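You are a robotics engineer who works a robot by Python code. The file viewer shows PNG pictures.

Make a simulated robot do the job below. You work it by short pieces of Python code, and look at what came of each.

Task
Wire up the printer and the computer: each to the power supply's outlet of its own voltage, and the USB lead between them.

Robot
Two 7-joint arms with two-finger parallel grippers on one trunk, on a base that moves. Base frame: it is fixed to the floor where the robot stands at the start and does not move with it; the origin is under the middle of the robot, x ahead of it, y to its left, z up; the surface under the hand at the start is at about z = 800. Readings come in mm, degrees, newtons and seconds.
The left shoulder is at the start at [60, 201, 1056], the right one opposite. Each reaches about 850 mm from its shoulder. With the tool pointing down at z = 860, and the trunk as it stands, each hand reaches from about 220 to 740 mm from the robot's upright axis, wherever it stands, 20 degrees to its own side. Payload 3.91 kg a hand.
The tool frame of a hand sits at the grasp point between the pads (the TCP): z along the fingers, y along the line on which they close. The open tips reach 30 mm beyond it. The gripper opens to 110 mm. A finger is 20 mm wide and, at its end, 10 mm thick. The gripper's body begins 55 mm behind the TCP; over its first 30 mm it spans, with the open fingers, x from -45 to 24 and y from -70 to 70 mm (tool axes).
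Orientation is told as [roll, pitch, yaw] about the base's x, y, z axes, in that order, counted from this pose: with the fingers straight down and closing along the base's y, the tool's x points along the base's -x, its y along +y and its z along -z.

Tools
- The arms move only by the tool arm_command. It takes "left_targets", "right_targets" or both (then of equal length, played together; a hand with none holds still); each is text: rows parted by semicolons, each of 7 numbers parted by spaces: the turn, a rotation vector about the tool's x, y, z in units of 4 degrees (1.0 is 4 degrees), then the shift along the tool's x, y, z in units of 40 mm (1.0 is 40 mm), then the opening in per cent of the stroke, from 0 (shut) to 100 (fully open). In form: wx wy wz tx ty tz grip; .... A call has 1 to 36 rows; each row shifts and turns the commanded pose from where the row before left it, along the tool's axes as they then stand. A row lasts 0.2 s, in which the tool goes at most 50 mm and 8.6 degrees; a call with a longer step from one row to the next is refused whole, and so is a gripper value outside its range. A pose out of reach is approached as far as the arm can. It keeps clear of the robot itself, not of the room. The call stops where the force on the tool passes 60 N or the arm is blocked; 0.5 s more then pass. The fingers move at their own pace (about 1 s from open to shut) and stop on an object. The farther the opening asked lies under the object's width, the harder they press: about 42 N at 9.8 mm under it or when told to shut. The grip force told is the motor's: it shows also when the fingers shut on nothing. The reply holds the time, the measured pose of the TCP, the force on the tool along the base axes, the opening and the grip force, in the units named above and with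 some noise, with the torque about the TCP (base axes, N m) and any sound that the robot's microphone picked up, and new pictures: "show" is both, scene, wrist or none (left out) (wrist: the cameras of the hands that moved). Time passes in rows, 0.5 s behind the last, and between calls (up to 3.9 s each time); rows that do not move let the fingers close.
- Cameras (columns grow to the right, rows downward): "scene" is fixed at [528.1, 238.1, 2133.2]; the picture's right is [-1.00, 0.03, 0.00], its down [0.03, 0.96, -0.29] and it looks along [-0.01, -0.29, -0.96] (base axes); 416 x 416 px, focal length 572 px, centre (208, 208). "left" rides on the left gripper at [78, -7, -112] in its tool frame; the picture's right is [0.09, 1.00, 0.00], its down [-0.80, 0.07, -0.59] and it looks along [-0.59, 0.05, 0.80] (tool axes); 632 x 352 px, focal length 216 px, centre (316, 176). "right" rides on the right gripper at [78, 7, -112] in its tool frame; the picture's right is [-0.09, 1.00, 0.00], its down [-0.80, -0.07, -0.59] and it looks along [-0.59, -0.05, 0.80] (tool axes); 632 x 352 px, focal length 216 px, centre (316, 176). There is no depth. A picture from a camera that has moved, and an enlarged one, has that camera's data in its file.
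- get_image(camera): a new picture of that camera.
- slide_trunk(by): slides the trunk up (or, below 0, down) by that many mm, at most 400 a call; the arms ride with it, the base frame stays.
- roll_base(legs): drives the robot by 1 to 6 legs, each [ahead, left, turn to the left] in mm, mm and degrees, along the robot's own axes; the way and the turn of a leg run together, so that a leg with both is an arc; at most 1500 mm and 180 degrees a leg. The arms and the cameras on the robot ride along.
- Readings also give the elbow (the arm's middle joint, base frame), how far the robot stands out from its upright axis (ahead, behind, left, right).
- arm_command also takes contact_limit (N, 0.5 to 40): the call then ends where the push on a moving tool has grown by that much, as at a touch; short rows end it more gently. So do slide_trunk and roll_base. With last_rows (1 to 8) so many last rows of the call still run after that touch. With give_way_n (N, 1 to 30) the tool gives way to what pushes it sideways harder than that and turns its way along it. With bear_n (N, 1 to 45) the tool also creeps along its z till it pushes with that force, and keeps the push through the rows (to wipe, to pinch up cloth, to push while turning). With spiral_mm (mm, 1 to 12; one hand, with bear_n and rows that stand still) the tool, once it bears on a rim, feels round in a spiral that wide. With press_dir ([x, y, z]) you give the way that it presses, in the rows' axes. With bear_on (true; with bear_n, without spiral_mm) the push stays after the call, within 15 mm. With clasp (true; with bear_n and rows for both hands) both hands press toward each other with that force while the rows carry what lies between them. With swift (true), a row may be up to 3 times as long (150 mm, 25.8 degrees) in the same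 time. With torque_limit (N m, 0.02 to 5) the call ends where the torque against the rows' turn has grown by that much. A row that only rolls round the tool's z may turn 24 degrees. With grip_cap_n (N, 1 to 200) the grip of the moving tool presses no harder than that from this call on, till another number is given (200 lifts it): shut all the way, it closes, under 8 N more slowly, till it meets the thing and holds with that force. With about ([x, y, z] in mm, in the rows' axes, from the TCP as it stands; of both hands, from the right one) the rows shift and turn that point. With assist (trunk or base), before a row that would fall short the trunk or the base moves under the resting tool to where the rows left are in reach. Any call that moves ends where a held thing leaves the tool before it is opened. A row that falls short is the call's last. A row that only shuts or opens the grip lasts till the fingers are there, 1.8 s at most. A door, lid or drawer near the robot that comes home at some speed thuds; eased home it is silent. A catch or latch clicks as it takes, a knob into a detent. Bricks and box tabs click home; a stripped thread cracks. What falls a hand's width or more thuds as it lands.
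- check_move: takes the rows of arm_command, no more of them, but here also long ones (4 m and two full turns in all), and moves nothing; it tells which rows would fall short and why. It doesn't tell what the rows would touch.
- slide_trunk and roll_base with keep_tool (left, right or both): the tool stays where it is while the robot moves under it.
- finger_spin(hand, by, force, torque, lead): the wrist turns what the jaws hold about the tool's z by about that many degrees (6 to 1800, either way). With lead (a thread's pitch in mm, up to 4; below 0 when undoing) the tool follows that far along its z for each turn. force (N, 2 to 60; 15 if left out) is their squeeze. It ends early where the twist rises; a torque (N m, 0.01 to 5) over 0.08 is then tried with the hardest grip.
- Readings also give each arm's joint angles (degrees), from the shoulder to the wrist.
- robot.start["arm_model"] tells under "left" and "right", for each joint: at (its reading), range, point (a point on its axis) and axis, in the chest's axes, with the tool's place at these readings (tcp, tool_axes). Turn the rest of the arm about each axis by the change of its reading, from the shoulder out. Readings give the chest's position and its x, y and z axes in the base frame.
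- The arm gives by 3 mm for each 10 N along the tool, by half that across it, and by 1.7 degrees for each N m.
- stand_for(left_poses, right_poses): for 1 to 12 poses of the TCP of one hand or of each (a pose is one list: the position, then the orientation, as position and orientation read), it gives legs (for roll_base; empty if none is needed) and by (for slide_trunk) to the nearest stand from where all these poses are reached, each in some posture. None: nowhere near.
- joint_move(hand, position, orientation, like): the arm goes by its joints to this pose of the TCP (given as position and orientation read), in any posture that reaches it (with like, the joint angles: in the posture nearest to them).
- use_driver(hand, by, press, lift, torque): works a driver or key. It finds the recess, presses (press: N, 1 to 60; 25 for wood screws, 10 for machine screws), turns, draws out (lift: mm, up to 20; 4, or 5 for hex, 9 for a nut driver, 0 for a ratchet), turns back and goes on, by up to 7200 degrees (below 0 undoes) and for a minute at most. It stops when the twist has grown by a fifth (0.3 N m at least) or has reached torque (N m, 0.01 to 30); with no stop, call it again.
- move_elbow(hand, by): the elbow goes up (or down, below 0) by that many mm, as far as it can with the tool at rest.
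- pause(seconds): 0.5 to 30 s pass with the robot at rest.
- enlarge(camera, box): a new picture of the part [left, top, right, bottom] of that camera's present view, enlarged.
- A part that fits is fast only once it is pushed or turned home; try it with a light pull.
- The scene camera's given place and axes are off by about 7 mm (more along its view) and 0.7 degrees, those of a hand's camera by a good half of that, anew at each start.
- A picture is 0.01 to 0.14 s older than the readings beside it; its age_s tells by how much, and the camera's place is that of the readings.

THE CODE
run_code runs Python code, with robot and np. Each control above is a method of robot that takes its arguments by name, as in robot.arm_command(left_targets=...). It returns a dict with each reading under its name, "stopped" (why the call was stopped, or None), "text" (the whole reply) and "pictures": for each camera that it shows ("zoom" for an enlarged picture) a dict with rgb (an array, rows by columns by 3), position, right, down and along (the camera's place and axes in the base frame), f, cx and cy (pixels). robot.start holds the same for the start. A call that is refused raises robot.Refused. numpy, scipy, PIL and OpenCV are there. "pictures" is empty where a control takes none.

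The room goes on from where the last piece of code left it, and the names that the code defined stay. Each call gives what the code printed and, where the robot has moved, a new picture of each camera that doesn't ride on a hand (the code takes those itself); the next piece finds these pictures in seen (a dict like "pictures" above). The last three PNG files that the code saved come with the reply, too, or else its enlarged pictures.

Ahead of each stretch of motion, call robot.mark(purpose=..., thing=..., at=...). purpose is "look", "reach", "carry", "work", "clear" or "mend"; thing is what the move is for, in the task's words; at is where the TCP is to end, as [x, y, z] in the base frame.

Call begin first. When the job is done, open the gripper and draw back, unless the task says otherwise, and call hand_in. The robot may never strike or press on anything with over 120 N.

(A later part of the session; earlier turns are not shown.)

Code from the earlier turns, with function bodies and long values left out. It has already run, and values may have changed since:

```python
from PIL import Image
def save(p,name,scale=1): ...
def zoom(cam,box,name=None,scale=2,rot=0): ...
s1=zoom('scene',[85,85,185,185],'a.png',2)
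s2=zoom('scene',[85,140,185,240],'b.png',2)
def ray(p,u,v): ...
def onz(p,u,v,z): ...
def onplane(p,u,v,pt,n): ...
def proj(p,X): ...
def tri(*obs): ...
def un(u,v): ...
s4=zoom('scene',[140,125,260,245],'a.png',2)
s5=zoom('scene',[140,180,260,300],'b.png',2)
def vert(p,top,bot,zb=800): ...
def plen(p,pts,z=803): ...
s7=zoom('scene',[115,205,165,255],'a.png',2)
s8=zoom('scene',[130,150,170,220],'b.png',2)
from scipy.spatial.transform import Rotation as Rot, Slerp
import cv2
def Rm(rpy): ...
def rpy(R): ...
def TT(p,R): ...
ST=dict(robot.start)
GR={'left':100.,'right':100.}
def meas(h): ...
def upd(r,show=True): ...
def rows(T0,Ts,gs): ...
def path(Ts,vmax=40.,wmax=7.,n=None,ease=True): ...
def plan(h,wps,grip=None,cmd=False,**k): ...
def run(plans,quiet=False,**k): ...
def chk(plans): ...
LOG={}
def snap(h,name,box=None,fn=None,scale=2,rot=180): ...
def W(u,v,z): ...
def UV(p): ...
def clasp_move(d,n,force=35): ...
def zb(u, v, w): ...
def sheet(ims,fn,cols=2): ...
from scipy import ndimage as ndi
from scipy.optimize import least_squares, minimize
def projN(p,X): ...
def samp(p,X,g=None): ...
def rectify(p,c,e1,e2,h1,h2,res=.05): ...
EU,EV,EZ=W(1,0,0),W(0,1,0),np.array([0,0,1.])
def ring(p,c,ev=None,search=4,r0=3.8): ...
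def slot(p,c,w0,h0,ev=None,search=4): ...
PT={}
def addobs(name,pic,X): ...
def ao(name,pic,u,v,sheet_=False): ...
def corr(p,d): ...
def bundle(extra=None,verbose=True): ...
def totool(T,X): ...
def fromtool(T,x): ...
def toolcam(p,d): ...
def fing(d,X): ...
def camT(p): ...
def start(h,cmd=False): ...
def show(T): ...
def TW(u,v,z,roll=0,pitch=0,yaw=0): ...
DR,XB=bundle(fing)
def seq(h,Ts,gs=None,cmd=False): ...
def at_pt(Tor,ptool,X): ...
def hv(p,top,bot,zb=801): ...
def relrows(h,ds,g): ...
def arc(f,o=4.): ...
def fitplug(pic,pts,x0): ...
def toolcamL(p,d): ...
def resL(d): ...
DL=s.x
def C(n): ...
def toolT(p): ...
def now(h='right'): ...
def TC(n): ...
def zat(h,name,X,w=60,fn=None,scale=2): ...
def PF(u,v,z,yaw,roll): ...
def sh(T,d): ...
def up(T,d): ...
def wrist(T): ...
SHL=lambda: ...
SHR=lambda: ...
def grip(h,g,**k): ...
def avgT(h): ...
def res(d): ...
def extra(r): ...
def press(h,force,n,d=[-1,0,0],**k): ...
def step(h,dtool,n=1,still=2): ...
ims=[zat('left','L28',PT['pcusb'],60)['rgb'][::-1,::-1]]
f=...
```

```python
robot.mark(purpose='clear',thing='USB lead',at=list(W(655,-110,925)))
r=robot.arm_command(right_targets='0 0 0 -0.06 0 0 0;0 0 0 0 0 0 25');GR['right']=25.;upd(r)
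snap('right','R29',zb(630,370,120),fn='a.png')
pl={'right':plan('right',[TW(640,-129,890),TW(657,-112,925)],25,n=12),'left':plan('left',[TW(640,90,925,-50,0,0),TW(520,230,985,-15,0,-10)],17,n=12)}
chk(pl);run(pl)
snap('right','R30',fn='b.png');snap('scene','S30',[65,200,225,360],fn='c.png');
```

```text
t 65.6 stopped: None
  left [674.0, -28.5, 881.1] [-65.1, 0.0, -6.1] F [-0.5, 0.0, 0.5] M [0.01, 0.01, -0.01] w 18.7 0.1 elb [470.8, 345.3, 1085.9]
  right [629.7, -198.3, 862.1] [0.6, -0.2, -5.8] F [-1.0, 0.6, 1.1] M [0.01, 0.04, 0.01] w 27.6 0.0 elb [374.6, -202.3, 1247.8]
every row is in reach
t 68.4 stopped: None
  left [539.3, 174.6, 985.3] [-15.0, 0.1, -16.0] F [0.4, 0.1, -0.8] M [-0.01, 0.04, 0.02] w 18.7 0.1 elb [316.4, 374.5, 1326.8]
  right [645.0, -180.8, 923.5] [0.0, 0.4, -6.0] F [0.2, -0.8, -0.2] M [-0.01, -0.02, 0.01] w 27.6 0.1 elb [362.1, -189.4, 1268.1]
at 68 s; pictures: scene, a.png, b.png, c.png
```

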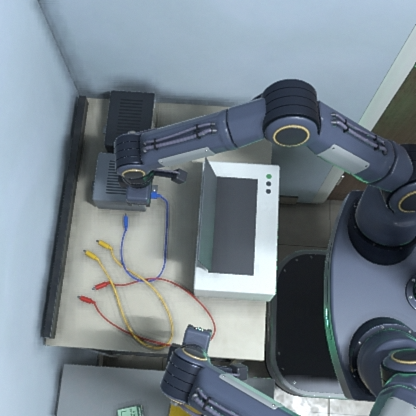

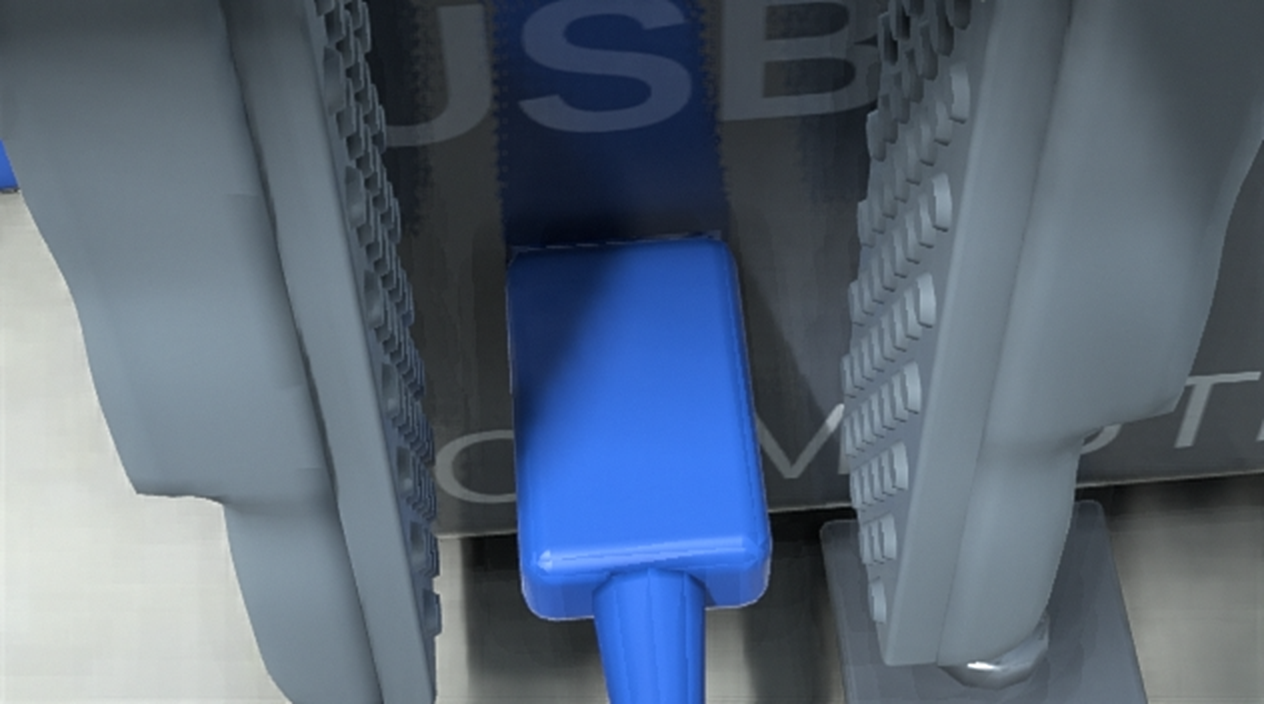

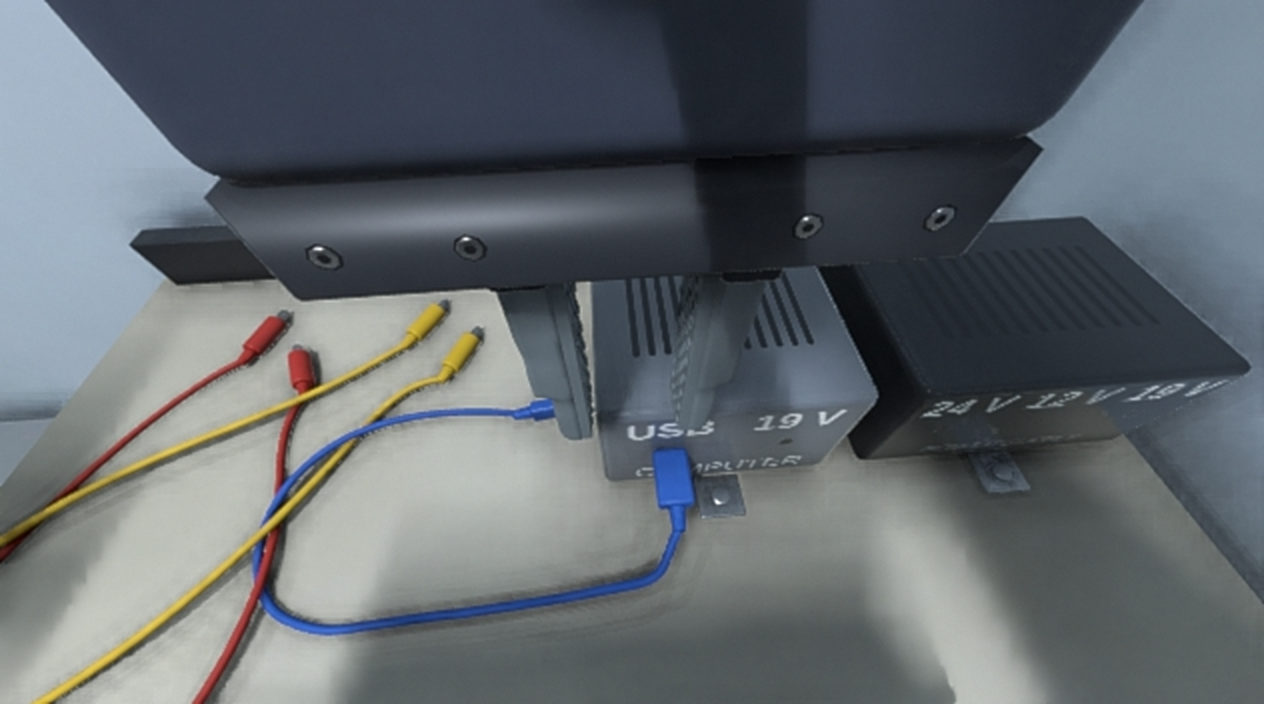

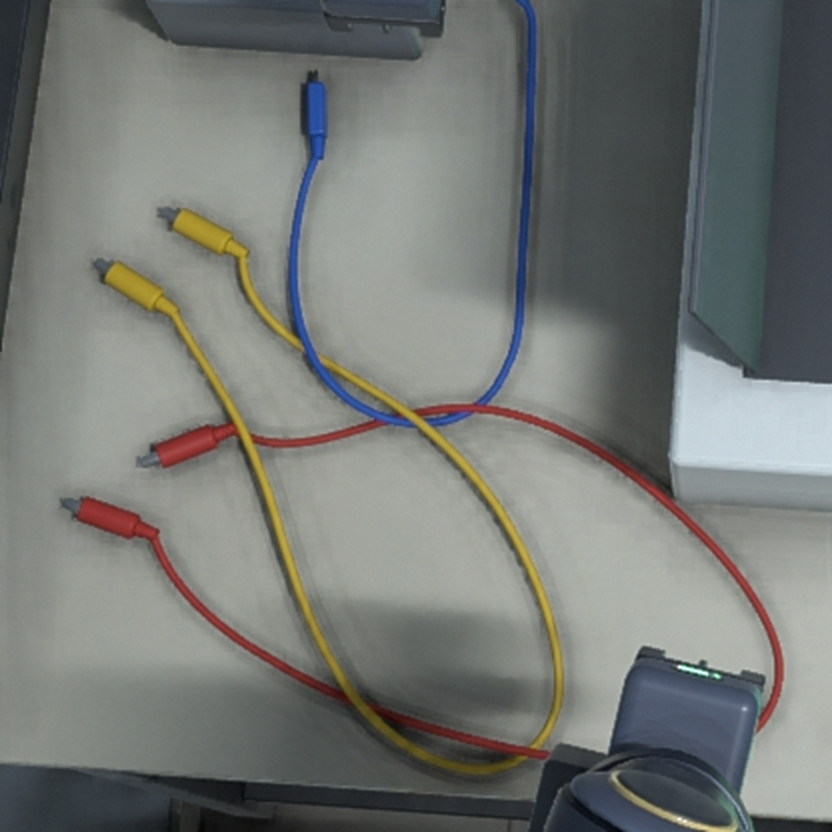

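```python
for n,p in dict(s1=s1,s2=s2,s4=s4,s5=s5,s7=s7,s8=s8).items(): LOG[n]=dict(p,hand='scene')
SO=[('s1',XB['scr2'],(618,394)),('s8',XB['scr1'],(458,465)),('s4',XB['green'],(611,206)),('s4',XB['panel'],(535,224)),('s7',(XB['t1']+XB['t2'])/2,(540,246)),('s1',XB['br2b'],(653,364)),('s1',XB['br2a'],(646,434))]
def resS(d):
    out=[d[:3]/7,d[3:]/.7]
    for pic,X,uv in SO:
        q=corr(LOG[pic],d);out.append((proj(q,X)-np.array(uv)/2)/(q['f']*1./1400))
    return np.concatenate(out)
s=least_squares(resS,np.zeros(6));DS=s.x;print(DS,s.fun)
def C(n): return corr(LOG[n],{'right':DR,'left':DL,'scene':DS}[LOG[n]['hand']])
def px(n,u,v): return (u/2,v/2) if LOG[n]['hand']=='scene' else un(u,v)
def plug2(n,front,rear,z=806):
    a=UV(onz(C(n),*px(n,*front),z));b=UV(onz(C(n),*px(n,*rear),z));return a,round(float(np.degrees(np.arctan2(*(a-b)[[1,0]]))),1),round(float(np.linalg.norm(a-b)),1)
for n,f,r_ in[('y1',(178,218),(229,244)),('y2',(110,271),(159,301)),('r1',(158,457),(216,437)),('r2',(80,508),(137,527)),('b1',(315,83),(317,135))]: print(n,plug2('S30',f,r_))
zat('right','R30y',W(775,5,806),70,fn='a.png');
```

```text
[ 3.25  0.09 -3.53  0.14  0.45  0.35] [ 0.46  0.01 -0.5   0.2   0.65  0.49 -0.75 -0.59 -0.01 -0.19  0.4   0.26
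 -0.03 -0.24 -0.19  0.23  0.35  0.14  0.27  0.37]
y1 (array([769.16, -14.36, 806.  ]), -23.3, 27.0)
y2 (array([797.18,  12.4 , 806.  ]), -27.4, 27.0)
r1 (array([765.  ,  95.77, 806.  ]), 23.1, 27.1)
r2 (array([796.95, 120.7 , 806.  ]), -14.4, 27.3)
b1 (array([713.2 , -82.75, 806.  ]), -81.8, 25.2)
at 68 s; pictures: a.png
```

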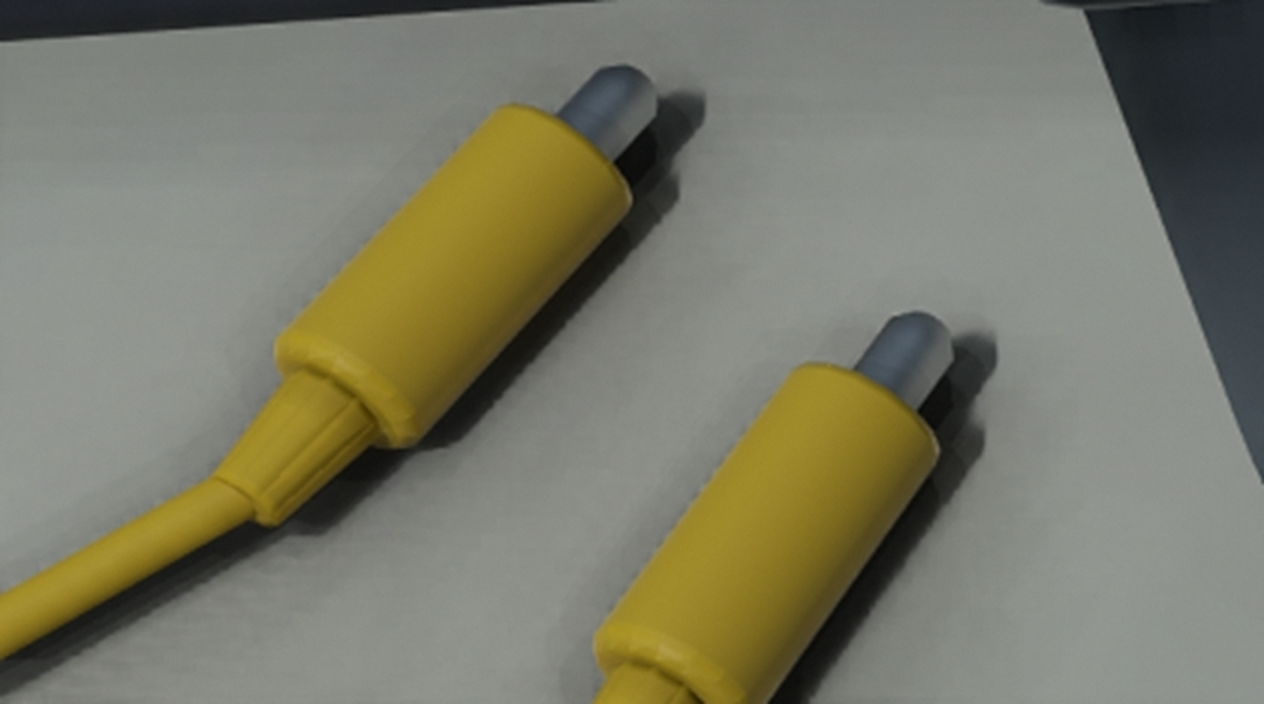

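```python
def plug4(n,f1,f2,r1,r2,z=806.2):
    q=[UV(onz(C(n),*px(n,*a),z)) for a in(f1,f2,r1,r2)];a=(q[0]+q[1])/2;b=(q[2]+q[3])/2
    hd=float(np.degrees(np.arctan2(*(a-b)[[1,0]])));print('shoulder',a,'heading %.1f len %.1f dia %.1f'%(hd,np.linalg.norm(a-b),np.linalg.norm(q[0]-q[1])));return a,hd
a,hd=plug4('R30y',(505,105),(632,200),(277,348),(410,443))
def barrel_grasp(a,hd,pitch,back=23.5,h=1.0,table=800.2):
    P=PF(a[0],a[1],table,hd,0);T=TW(0,0,0,0,-pitch,hd)
    return at_pt(T,[9.7,0,28.4],fromtool(P,[-back,0,h]))
G=barrel_grasp(a,hd,23);pre=up(sh(G,[0,0,-20]),[0,0,18]);print(show(G),np.linalg.norm(wrist(G)-SHR()))
pl={'right':plan('right',[TW(712,-45,915,0,-12,-15),pre],24)};chk(pl)
robot.mark(purpose='reach',thing='computer power lead',at=list(G[:3,3]))
run(pl);print(show(now()))
zat('right','R31',W(a[0]-10,a[1]+5,806),110,fn='a.png');
```

```text
shoulder [794.58  12.43 806.2 ] heading -28.5 len 25.9 dia 15.8
uvz [772.02  24.68 831.13] rpy [  0.  -23.  -28.5] 615.7194949536928
every row is in reach
t 70.6 stopped: None
  left [539.2, 175.0, 985.5] [-15.0, 0.2, -15.9] F [-0.3, 0.8, 0.5] M [0.03, -0.02, 0.01] w 18.7 0.0 elb [316.4, 374.5, 1326.8]
  right [767.2, -53.1, 868.3] [0.0, -23.3, -35.0] F [-0.6, 0.0, -0.4] M [0.0, -0.02, 0.01] w 26.8 0.1 elb [406.4, -56.2, 1169.3]
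uvz [768.12  29.42 867.22] rpy [ -0.04 -23.36 -29.  ]
at 71 s; pictures: scene, a.png
```

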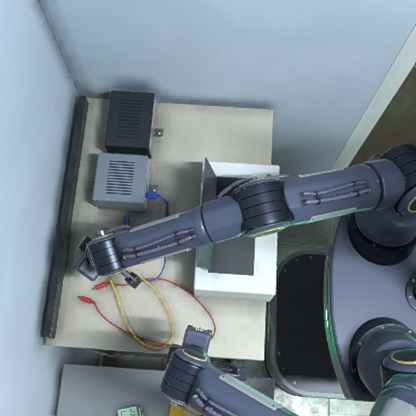

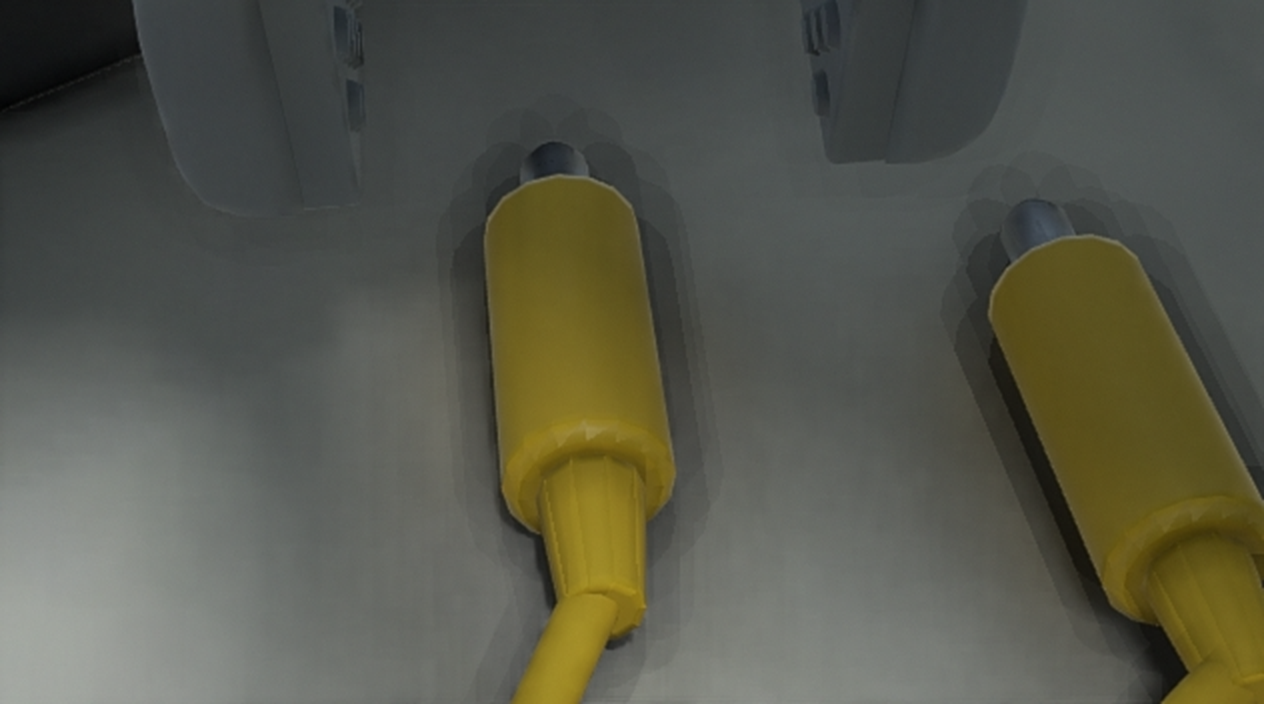

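```python
a,hd=plug4('R31',(485,235),(637,222),(502,485),(675,472),z=806.7)
G=barrel_grasp(a,hd,23);print(show(G))
r=run({'right':plan('right',[G],24,vmax=16)});print(show(now()))
snap('right','R32',zb(635,420,110),fn='a.png')
grip('right',0)
snap('right','R33',zb(635,420,110),fn='b.png');
```

```text
shoulder [797.15  14.51 806.7 ] heading -28.9 len 25.2 dia 11.8
uvz [774.67  26.91 831.13] rpy [ -0.   -23.   -28.87]
t 72.1 stopped: None
  left [539.3, 175.0, 985.5] [-15.0, 0.2, -15.9] F [0.0, -0.8, -0.6] M [-0.01, 0.02, -0.01] w 18.7 0.1 elb [316.4, 374.5, 1326.8]
  right [773.7, -56.1, 833.4] [0.3, -22.8, -34.7] F [-0.2, 1.2, 0.2] M [0.02, -0.02, 0.01] w 26.8 0.1 elb [419.7, -62.0, 1139.9]
uvz [773.69  26.15 832.46] rpy [  0.18 -23.   -28.57]
right w 10.0 gf 41.9 F [0.3, 0.4, 0.0] None
at 73 s; pictures: scene, a.png, b.png
```

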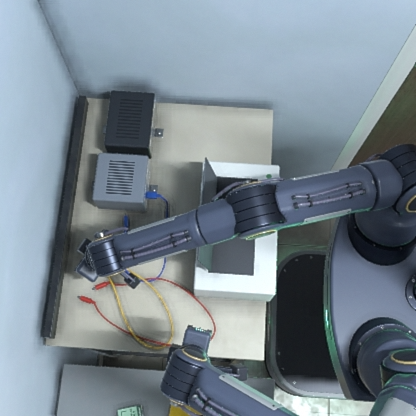

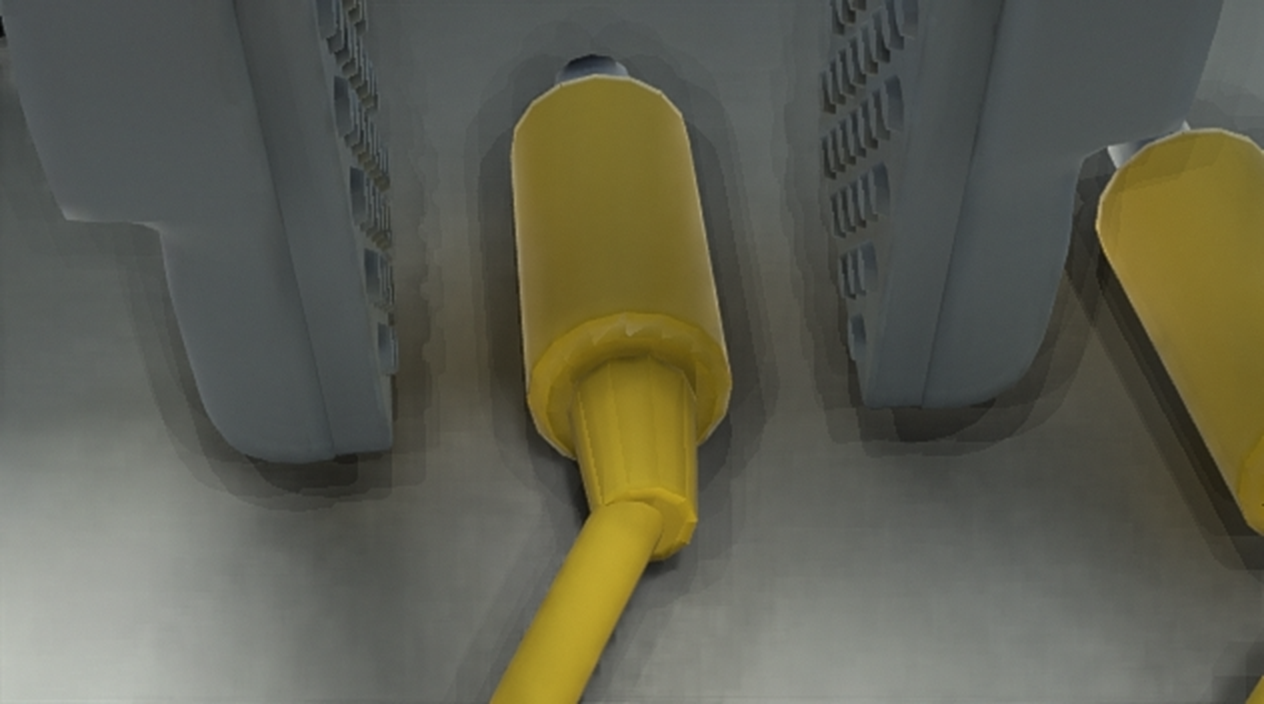

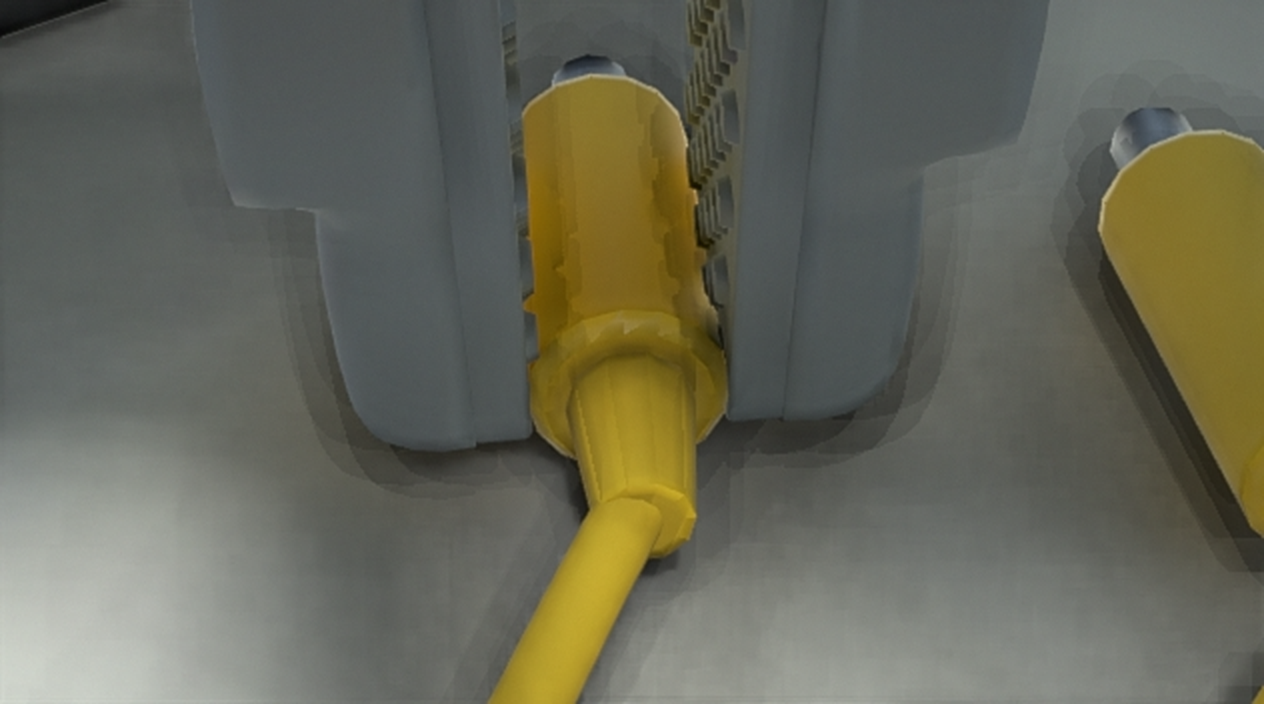

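```python
def cylfit(n,col,P0,dia=12.,fixpitch=True,dbg=None):
    """fit shoulder rim (top arc) + side silhouettes of the barrel in tool frame, by colour edge"""
    p=TC(n);im=p['rgb'].astype(float)
    m={'y':(im[...,0]+im[...,1])/2-im[...,2],'r':im[...,0]-(im[...,1]+im[...,2])/2}[col]
    m=np.clip(m/np.maximum(im.sum(2),30)*3,0,.5);m=ndi.gaussian_filter(m,1.)
    def pose(x):
        P=P0.copy();P[:3,3]+=x[:3];P[:3,:3]=P0[:3,:3]@Rot.from_rotvec([0,np.radians(x[3]),np.radians(x[4])]).as_matrix();return P
    def pts(P,dr):
        c=totool(P,p['position']);a0=np.arctan2(c[2],c[1]);r=dia/2+dr;o=[]
        for a in a0+np.radians(np.linspace(-70,70,21)): o.append([dr*.5,r*np.cos(a),r*np.sin(a)])
        for sg in(-1,1):
            a=a0+sg*np.radians(87)
            for x in np.linspace(-23,-2,12): o.append([x,r*np.cos(a),r*np.sin(a)])
        return np.array(o)@P[:3,:3].T+P[:3,3]
    def sc(x,w): 
        x=np.r_[x[:3],0 if fixpitch else x[3],x[4]];P=pose(x);return -np.mean(samp(p,pts(P,-w),m)-samp(p,pts(P,w),m))
    x=np.zeros(5)
    for w in(1.5,.6,.2): x=minimize(sc,x,args=(w,),method='Nelder-Mead',options=dict(initial_simplex=np.r_[[x],x+w*np.eye(5)],xatol=.01,fatol=1e-5,maxiter=2000)).x
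    if fixpitch: x[3]=0
    P=pose(x);print('fit',x,'score %.2f'%-sc(x,.2))
    if dbg:
        im=cv2.resize(p['rgb'],None,fx=2,fy=2);u,v=projN(p,pts(P,0))
        for a_,b_ in zip(u,v): cv2.circle(im,(int(2*a_),int(2*b_)),2,(0,255,255),-1)
        Image.fromarray(im[::-1,::-1]).save(dbg)
    return P
T=toolT(LOG['R32']);P0=np.linalg.inv(T)@PF(a[0],a[1],806.2,hd,0);print(P0)
PY=cylfit('R32','y',P0,dbg='a.png');print(PY, 'axis z',fromtool(T,PY[:3,3])[2], 'meas',fromtool(meas('right'),PY[:3,3])[2])
T31=toolT(LOG['R31']);P31=T31@cylfit('R31','y',np.linalg.inv(T31)@PF(a[0],a[1],806.2,hd,0));print(UV(P31[:3,3]))
for n in('ps24','ps19'): PT[n]=XB[n];print(n,UV(PT[n]))
print('wall',[UV(onz(C('R6'),*un(u,v),800)) for u,v in[(1115,703),(880,420)]])
```

```text
[[ -0.92  -0.    -0.39 -13.83]
 [ -0.01   1.     0.     0.89]
 [  0.39   0.01  -0.92  34.4 ]
 [  0.     0.     0.     1.  ]]
fit [ 2.76 -1.15 -3.78  0.   -0.2 ] score 0.25
[[ -0.92  -0.01  -0.39 -11.06]
 [ -0.01   1.     0.    -0.26]
 [  0.39   0.01  -0.92  30.62]
 [  0.     0.     0.     1.  ]] axis z 808.5932793749092 meas 809.4545821404865
fit [ 2.    0.16 -3.6   0.    0.06] score 0.27
[794.37  16.24 808.71]
ps24 [ 663.79 -261.42  839.96]
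ps19 [ 663.2  -357.93  839.98]
wall [array([ 538.09, -398.78,  800.  ]), array([ 672.93, -394.9 ,  800.  ])]
at 73 s; pictures: a.png
```

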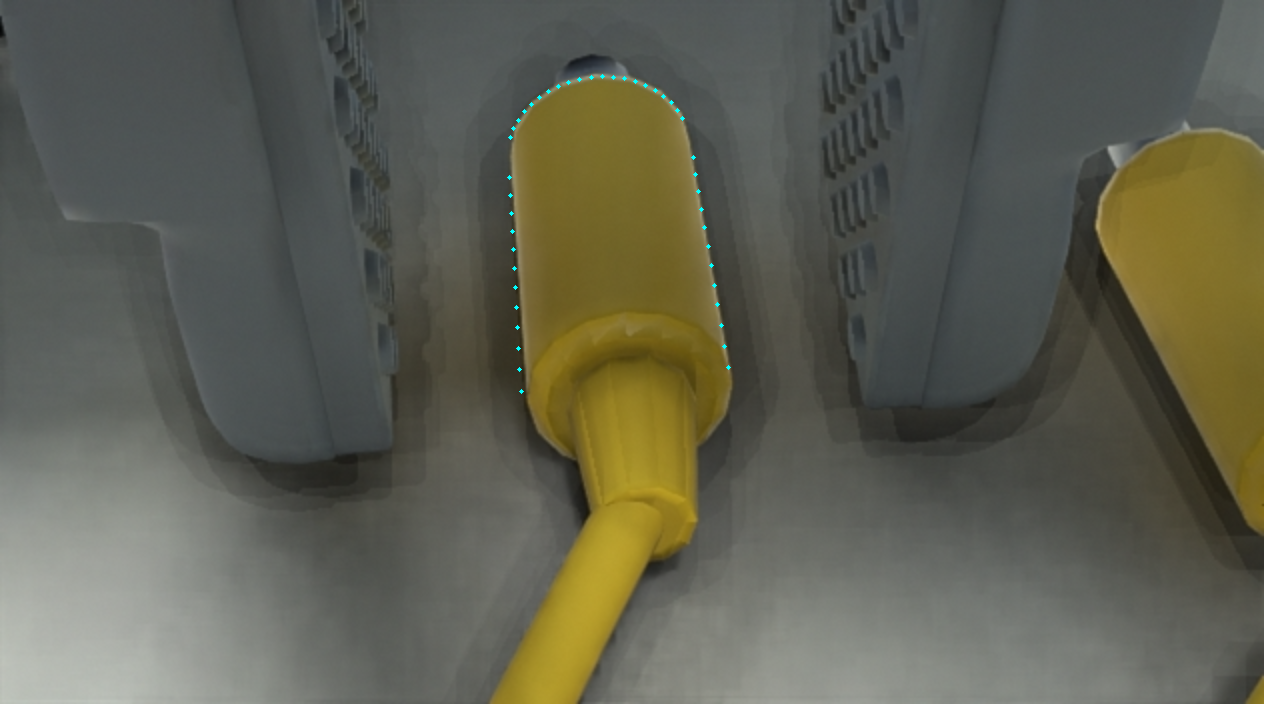

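```python
PY=P0.copy();PY[:3,3]=[-13.8,-.4,34.6];PY[:3,:3]=Rm([0,-23,0]).T
def port_pose(X,P,gap,roll=0,yaw=0):
    q=UV(X);return sh(PF(q[0],q[1],q[2],yaw,roll),[-10-gap,0,0])@np.linalg.inv(P)
GP=port_pose(PT['ps19'],PY,6,-15);print(show(GP),UV(wrist(GP)))
robot.mark(purpose='carry',thing='computer power lead',at=list(GP[:3,3]))
wp=[TW(765,25,870,0,-22,-27),TW(700,-30,920,0,-8,-15),TW(655,-110,928,0,0,-5),TW(652,-190,925,-3,-2,0)]
pl={'right':plan('right',wp,0,vmax=32)};chk(pl);run(pl)
snap('right','R34',fn='b.png');snap('scene','S34',[65,150,265,350],fn='c.png');
```

```text
uvz [ 620.97 -350.7   865.43] rpy [-16.23 -22.17   6.27] [ 540.87 -301.86 1047.71]
every row is in reach
t 75.8 stopped: None
  left [539.3, 174.3, 985.6] [-15.0, 0.2, -15.9] F [-0.9, -0.3, 0.4] M [-0.02, 0.04, -0.01] w 18.7 0.0 elb [316.4, 374.5, 1326.8]
  right [629.4, -258.8, 926.1] [-2.7, -1.8, -6.3] F [-0.4, 0.4, -0.6] M [-0.01, -0.05, -0.01] w 10.1 42.7 elb [346.9, -217.8, 1275.7]
at 76 s; pictures: scene, b.png, c.png
```

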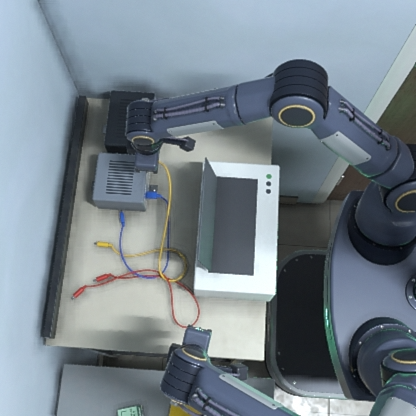

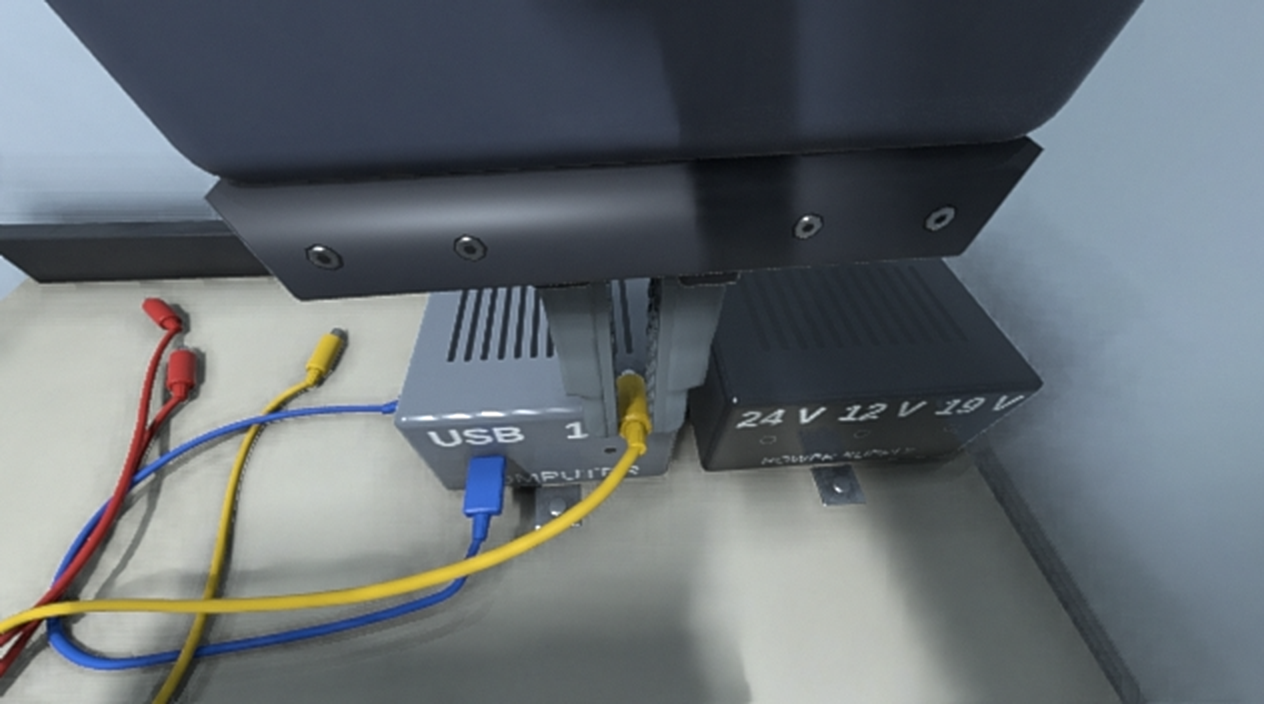

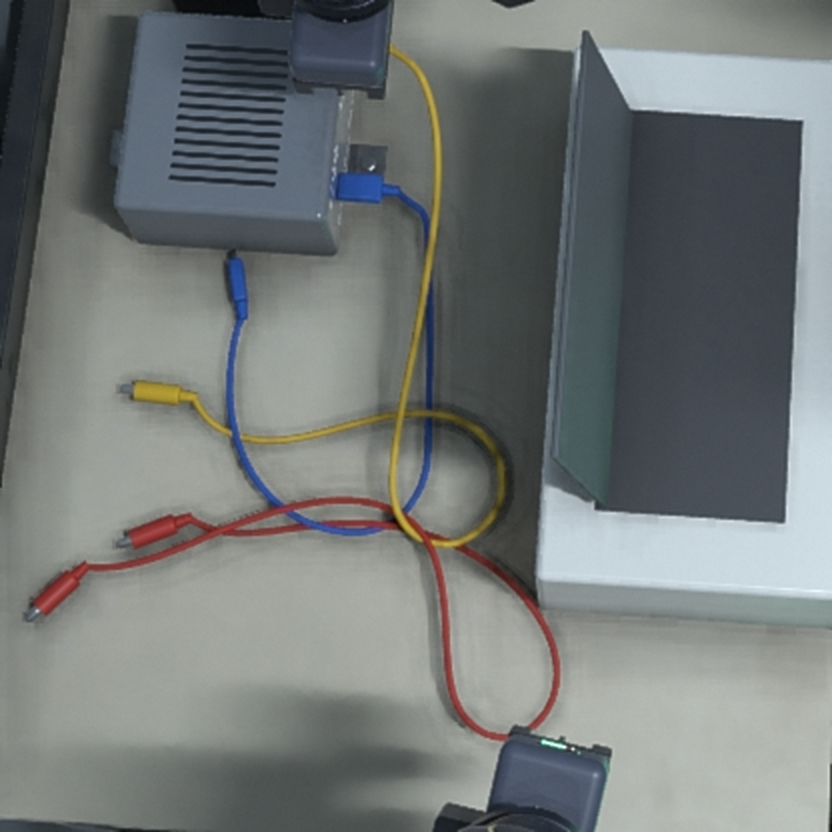

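```python
wp=[TW(632,-270,905,-10,-12,3),TW(620,-335,873,-15,-20.5,6),GP]
pl={'right':plan('right',wp,0,vmax=28,wmax=5)};chk(pl);run(pl);print(show(now()))
snap('right','R35',fn='a.png');snap('right','R35z',zb(628,365,90),fn='b.png');snap('scene','S35',[65,150,265,350],fn='c.png');
```

```text
every row is in reach
t 78.3 stopped: None
  left [540.6, 174.7, 985.1] [-15.0, 0.2, -15.9] F [-0.2, -0.7, 0.1] M [0.01, 0.01, -0.02] w 18.7 0.0 elb [316.7, 374.5, 1327.2]
  right [581.8, -417.2, 865.0] [-16.4, -22.2, 0.5] F [-0.1, 1.1, 0.5] M [0.04, 0.02, 0.02] w 10.1 41.4 elb [319.2, -270.7, 1281.0]
uvz [ 619.92 -352.    863.78] rpy [-16.48 -22.2    6.57]
at 78 s; pictures: scene, a.png, b.png, c.png
```

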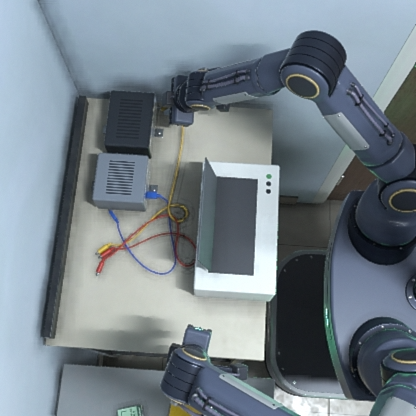

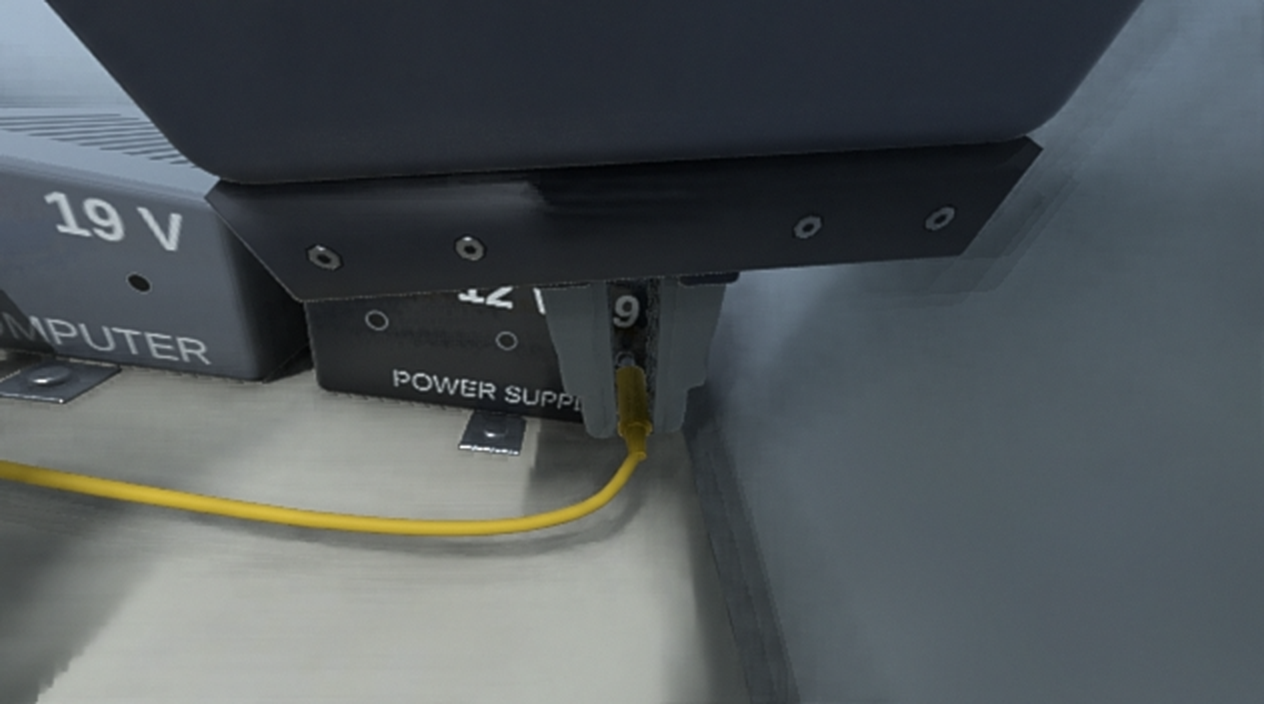

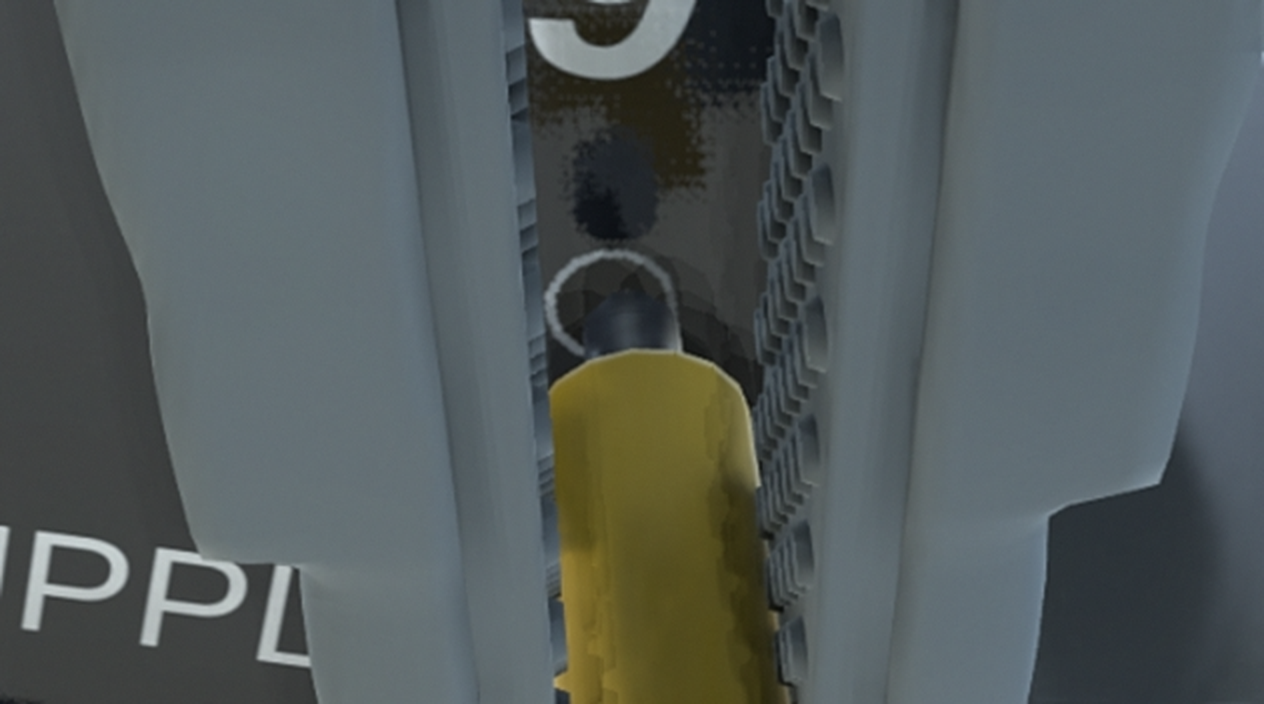

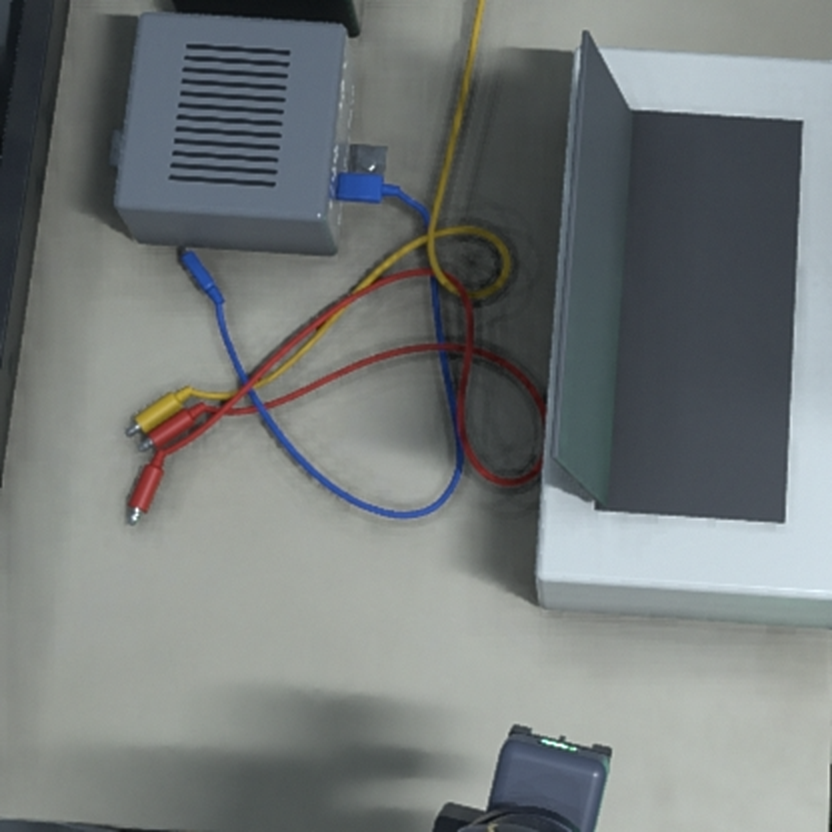

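```python
def ringC(name,X,w=50,search=3):
    zat('right',name,X,w);p=C(name);Y,r_,s_=ring(p,X,search=search);return proj(p,Y),Y,r_,s_
def locate(tag,names,extra_=[]):
    """shift of the known sockets as seen from this station"""
    ob=[]
    for n in names:
        uv,Y,r_,s_=ringC(tag+n,PT[n]);ob.append((C(tag+n),PT[n],uv));print(n,UV(Y),'r %.2f s %.0f'%(r_,s_))
    ob+=extra_
    s=least_squares(lambda d:np.concatenate([(proj(p,X+d)-uv)/p['f']*170/.15 for p,X,uv in ob]+[d/1.5]),np.zeros(3));print('shift',UV(s.x),s.fun);return s.x
PT['ps12']=XB['ps12']
p=C('R35z');Y,r_,s_=ring(p,PT['ps19'],search=3);print(UV(Y),r_,s_,np.array([1264,704])-2*proj(p,Y))
d=locate('R35',['ps12','ps24'],[(p,PT['ps19'],proj(p,Y))])
T=toolT(LOG['R35z']);port=onplane(p,*proj(p,Y),PT['ps19']+d,EU)
def overlay(n,P,fn,port=None):
    p=TC(n);im=cv2.resize(p['rgb'],None,fx=2,fy=2);th=np.linspace(0,2*np.pi,40)
    for x,r_ in((0,6),(8,2.75),(-25,6)):
        X=np.c_[np.full(40,x),r_*np.cos(th),r_*np.sin(th)]@P[:3,:3].T+P[:3,3]
        for a_,b_ in zip(*projN(p,X)): cv2.circle(im,(int(2*a_),int(2*b_)),1,(0,255,255),-1)
    Image.fromarray(im[::-1,::-1]).save(fn)
overlay('R35z',PY,'a.png')
Pw=T@PY;print('port in plug frame',totool(Pw,port),'axis',UV(Pw[:3,0])*57.3)
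```

```text
[ 663.2  -357.92  839.82] 3.6111827429875407 87.66339637397233 [611.14 306.09]
ps12 [ 663.58 -309.48  839.79] r 3.63 s 200
ps24 [ 663.79 -261.02  839.89] r 3.63 s 200
shift [-0.56  0.18  0.23] [-0.52 -0.24  0.2  -0.14  0.31  0.41 -0.36  0.16  0.15]
port in plug frame [16.45  0.86  2.05] axis [57.3   0.2   0.06]
at 78 s; pictures: a.png
```

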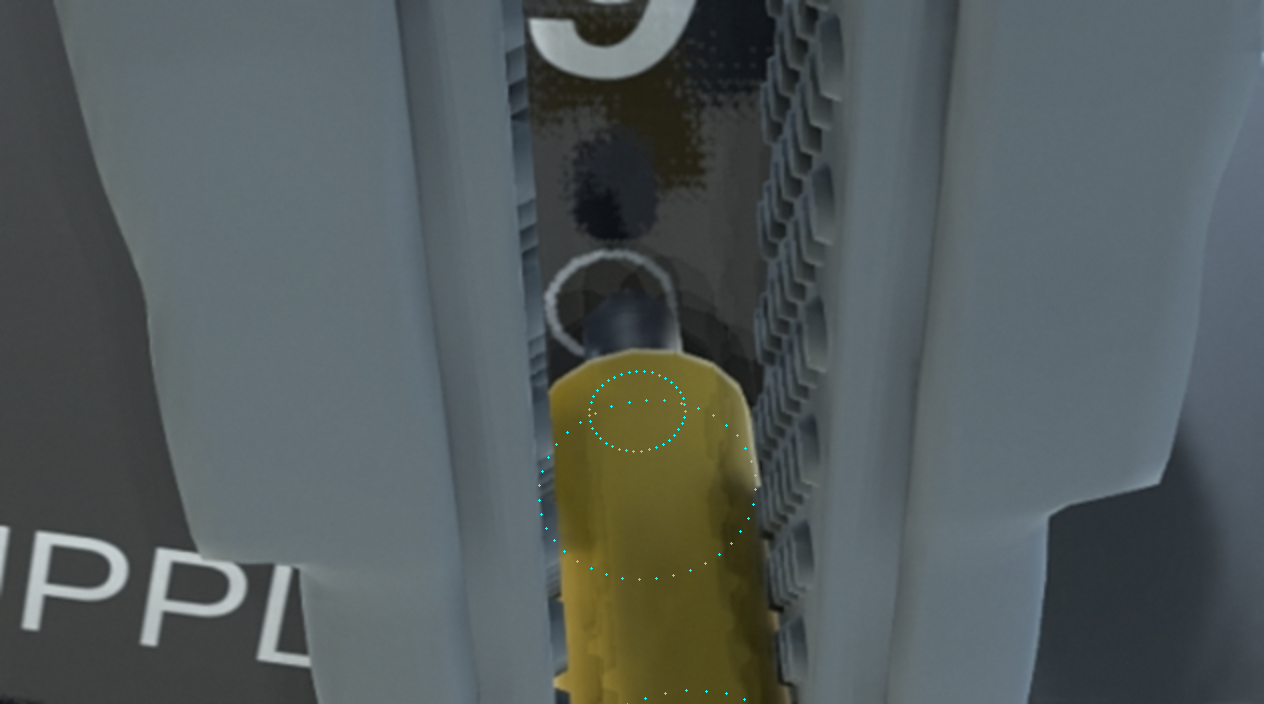

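```python
snap('right','R35y',zb(635,405,110),fn='a.png')
overlay('R33',PY,'b.png');overlay('R35y',PY,'c.png')
```

```text
at 78 s; pictures: a.png, b.png, c.png
```

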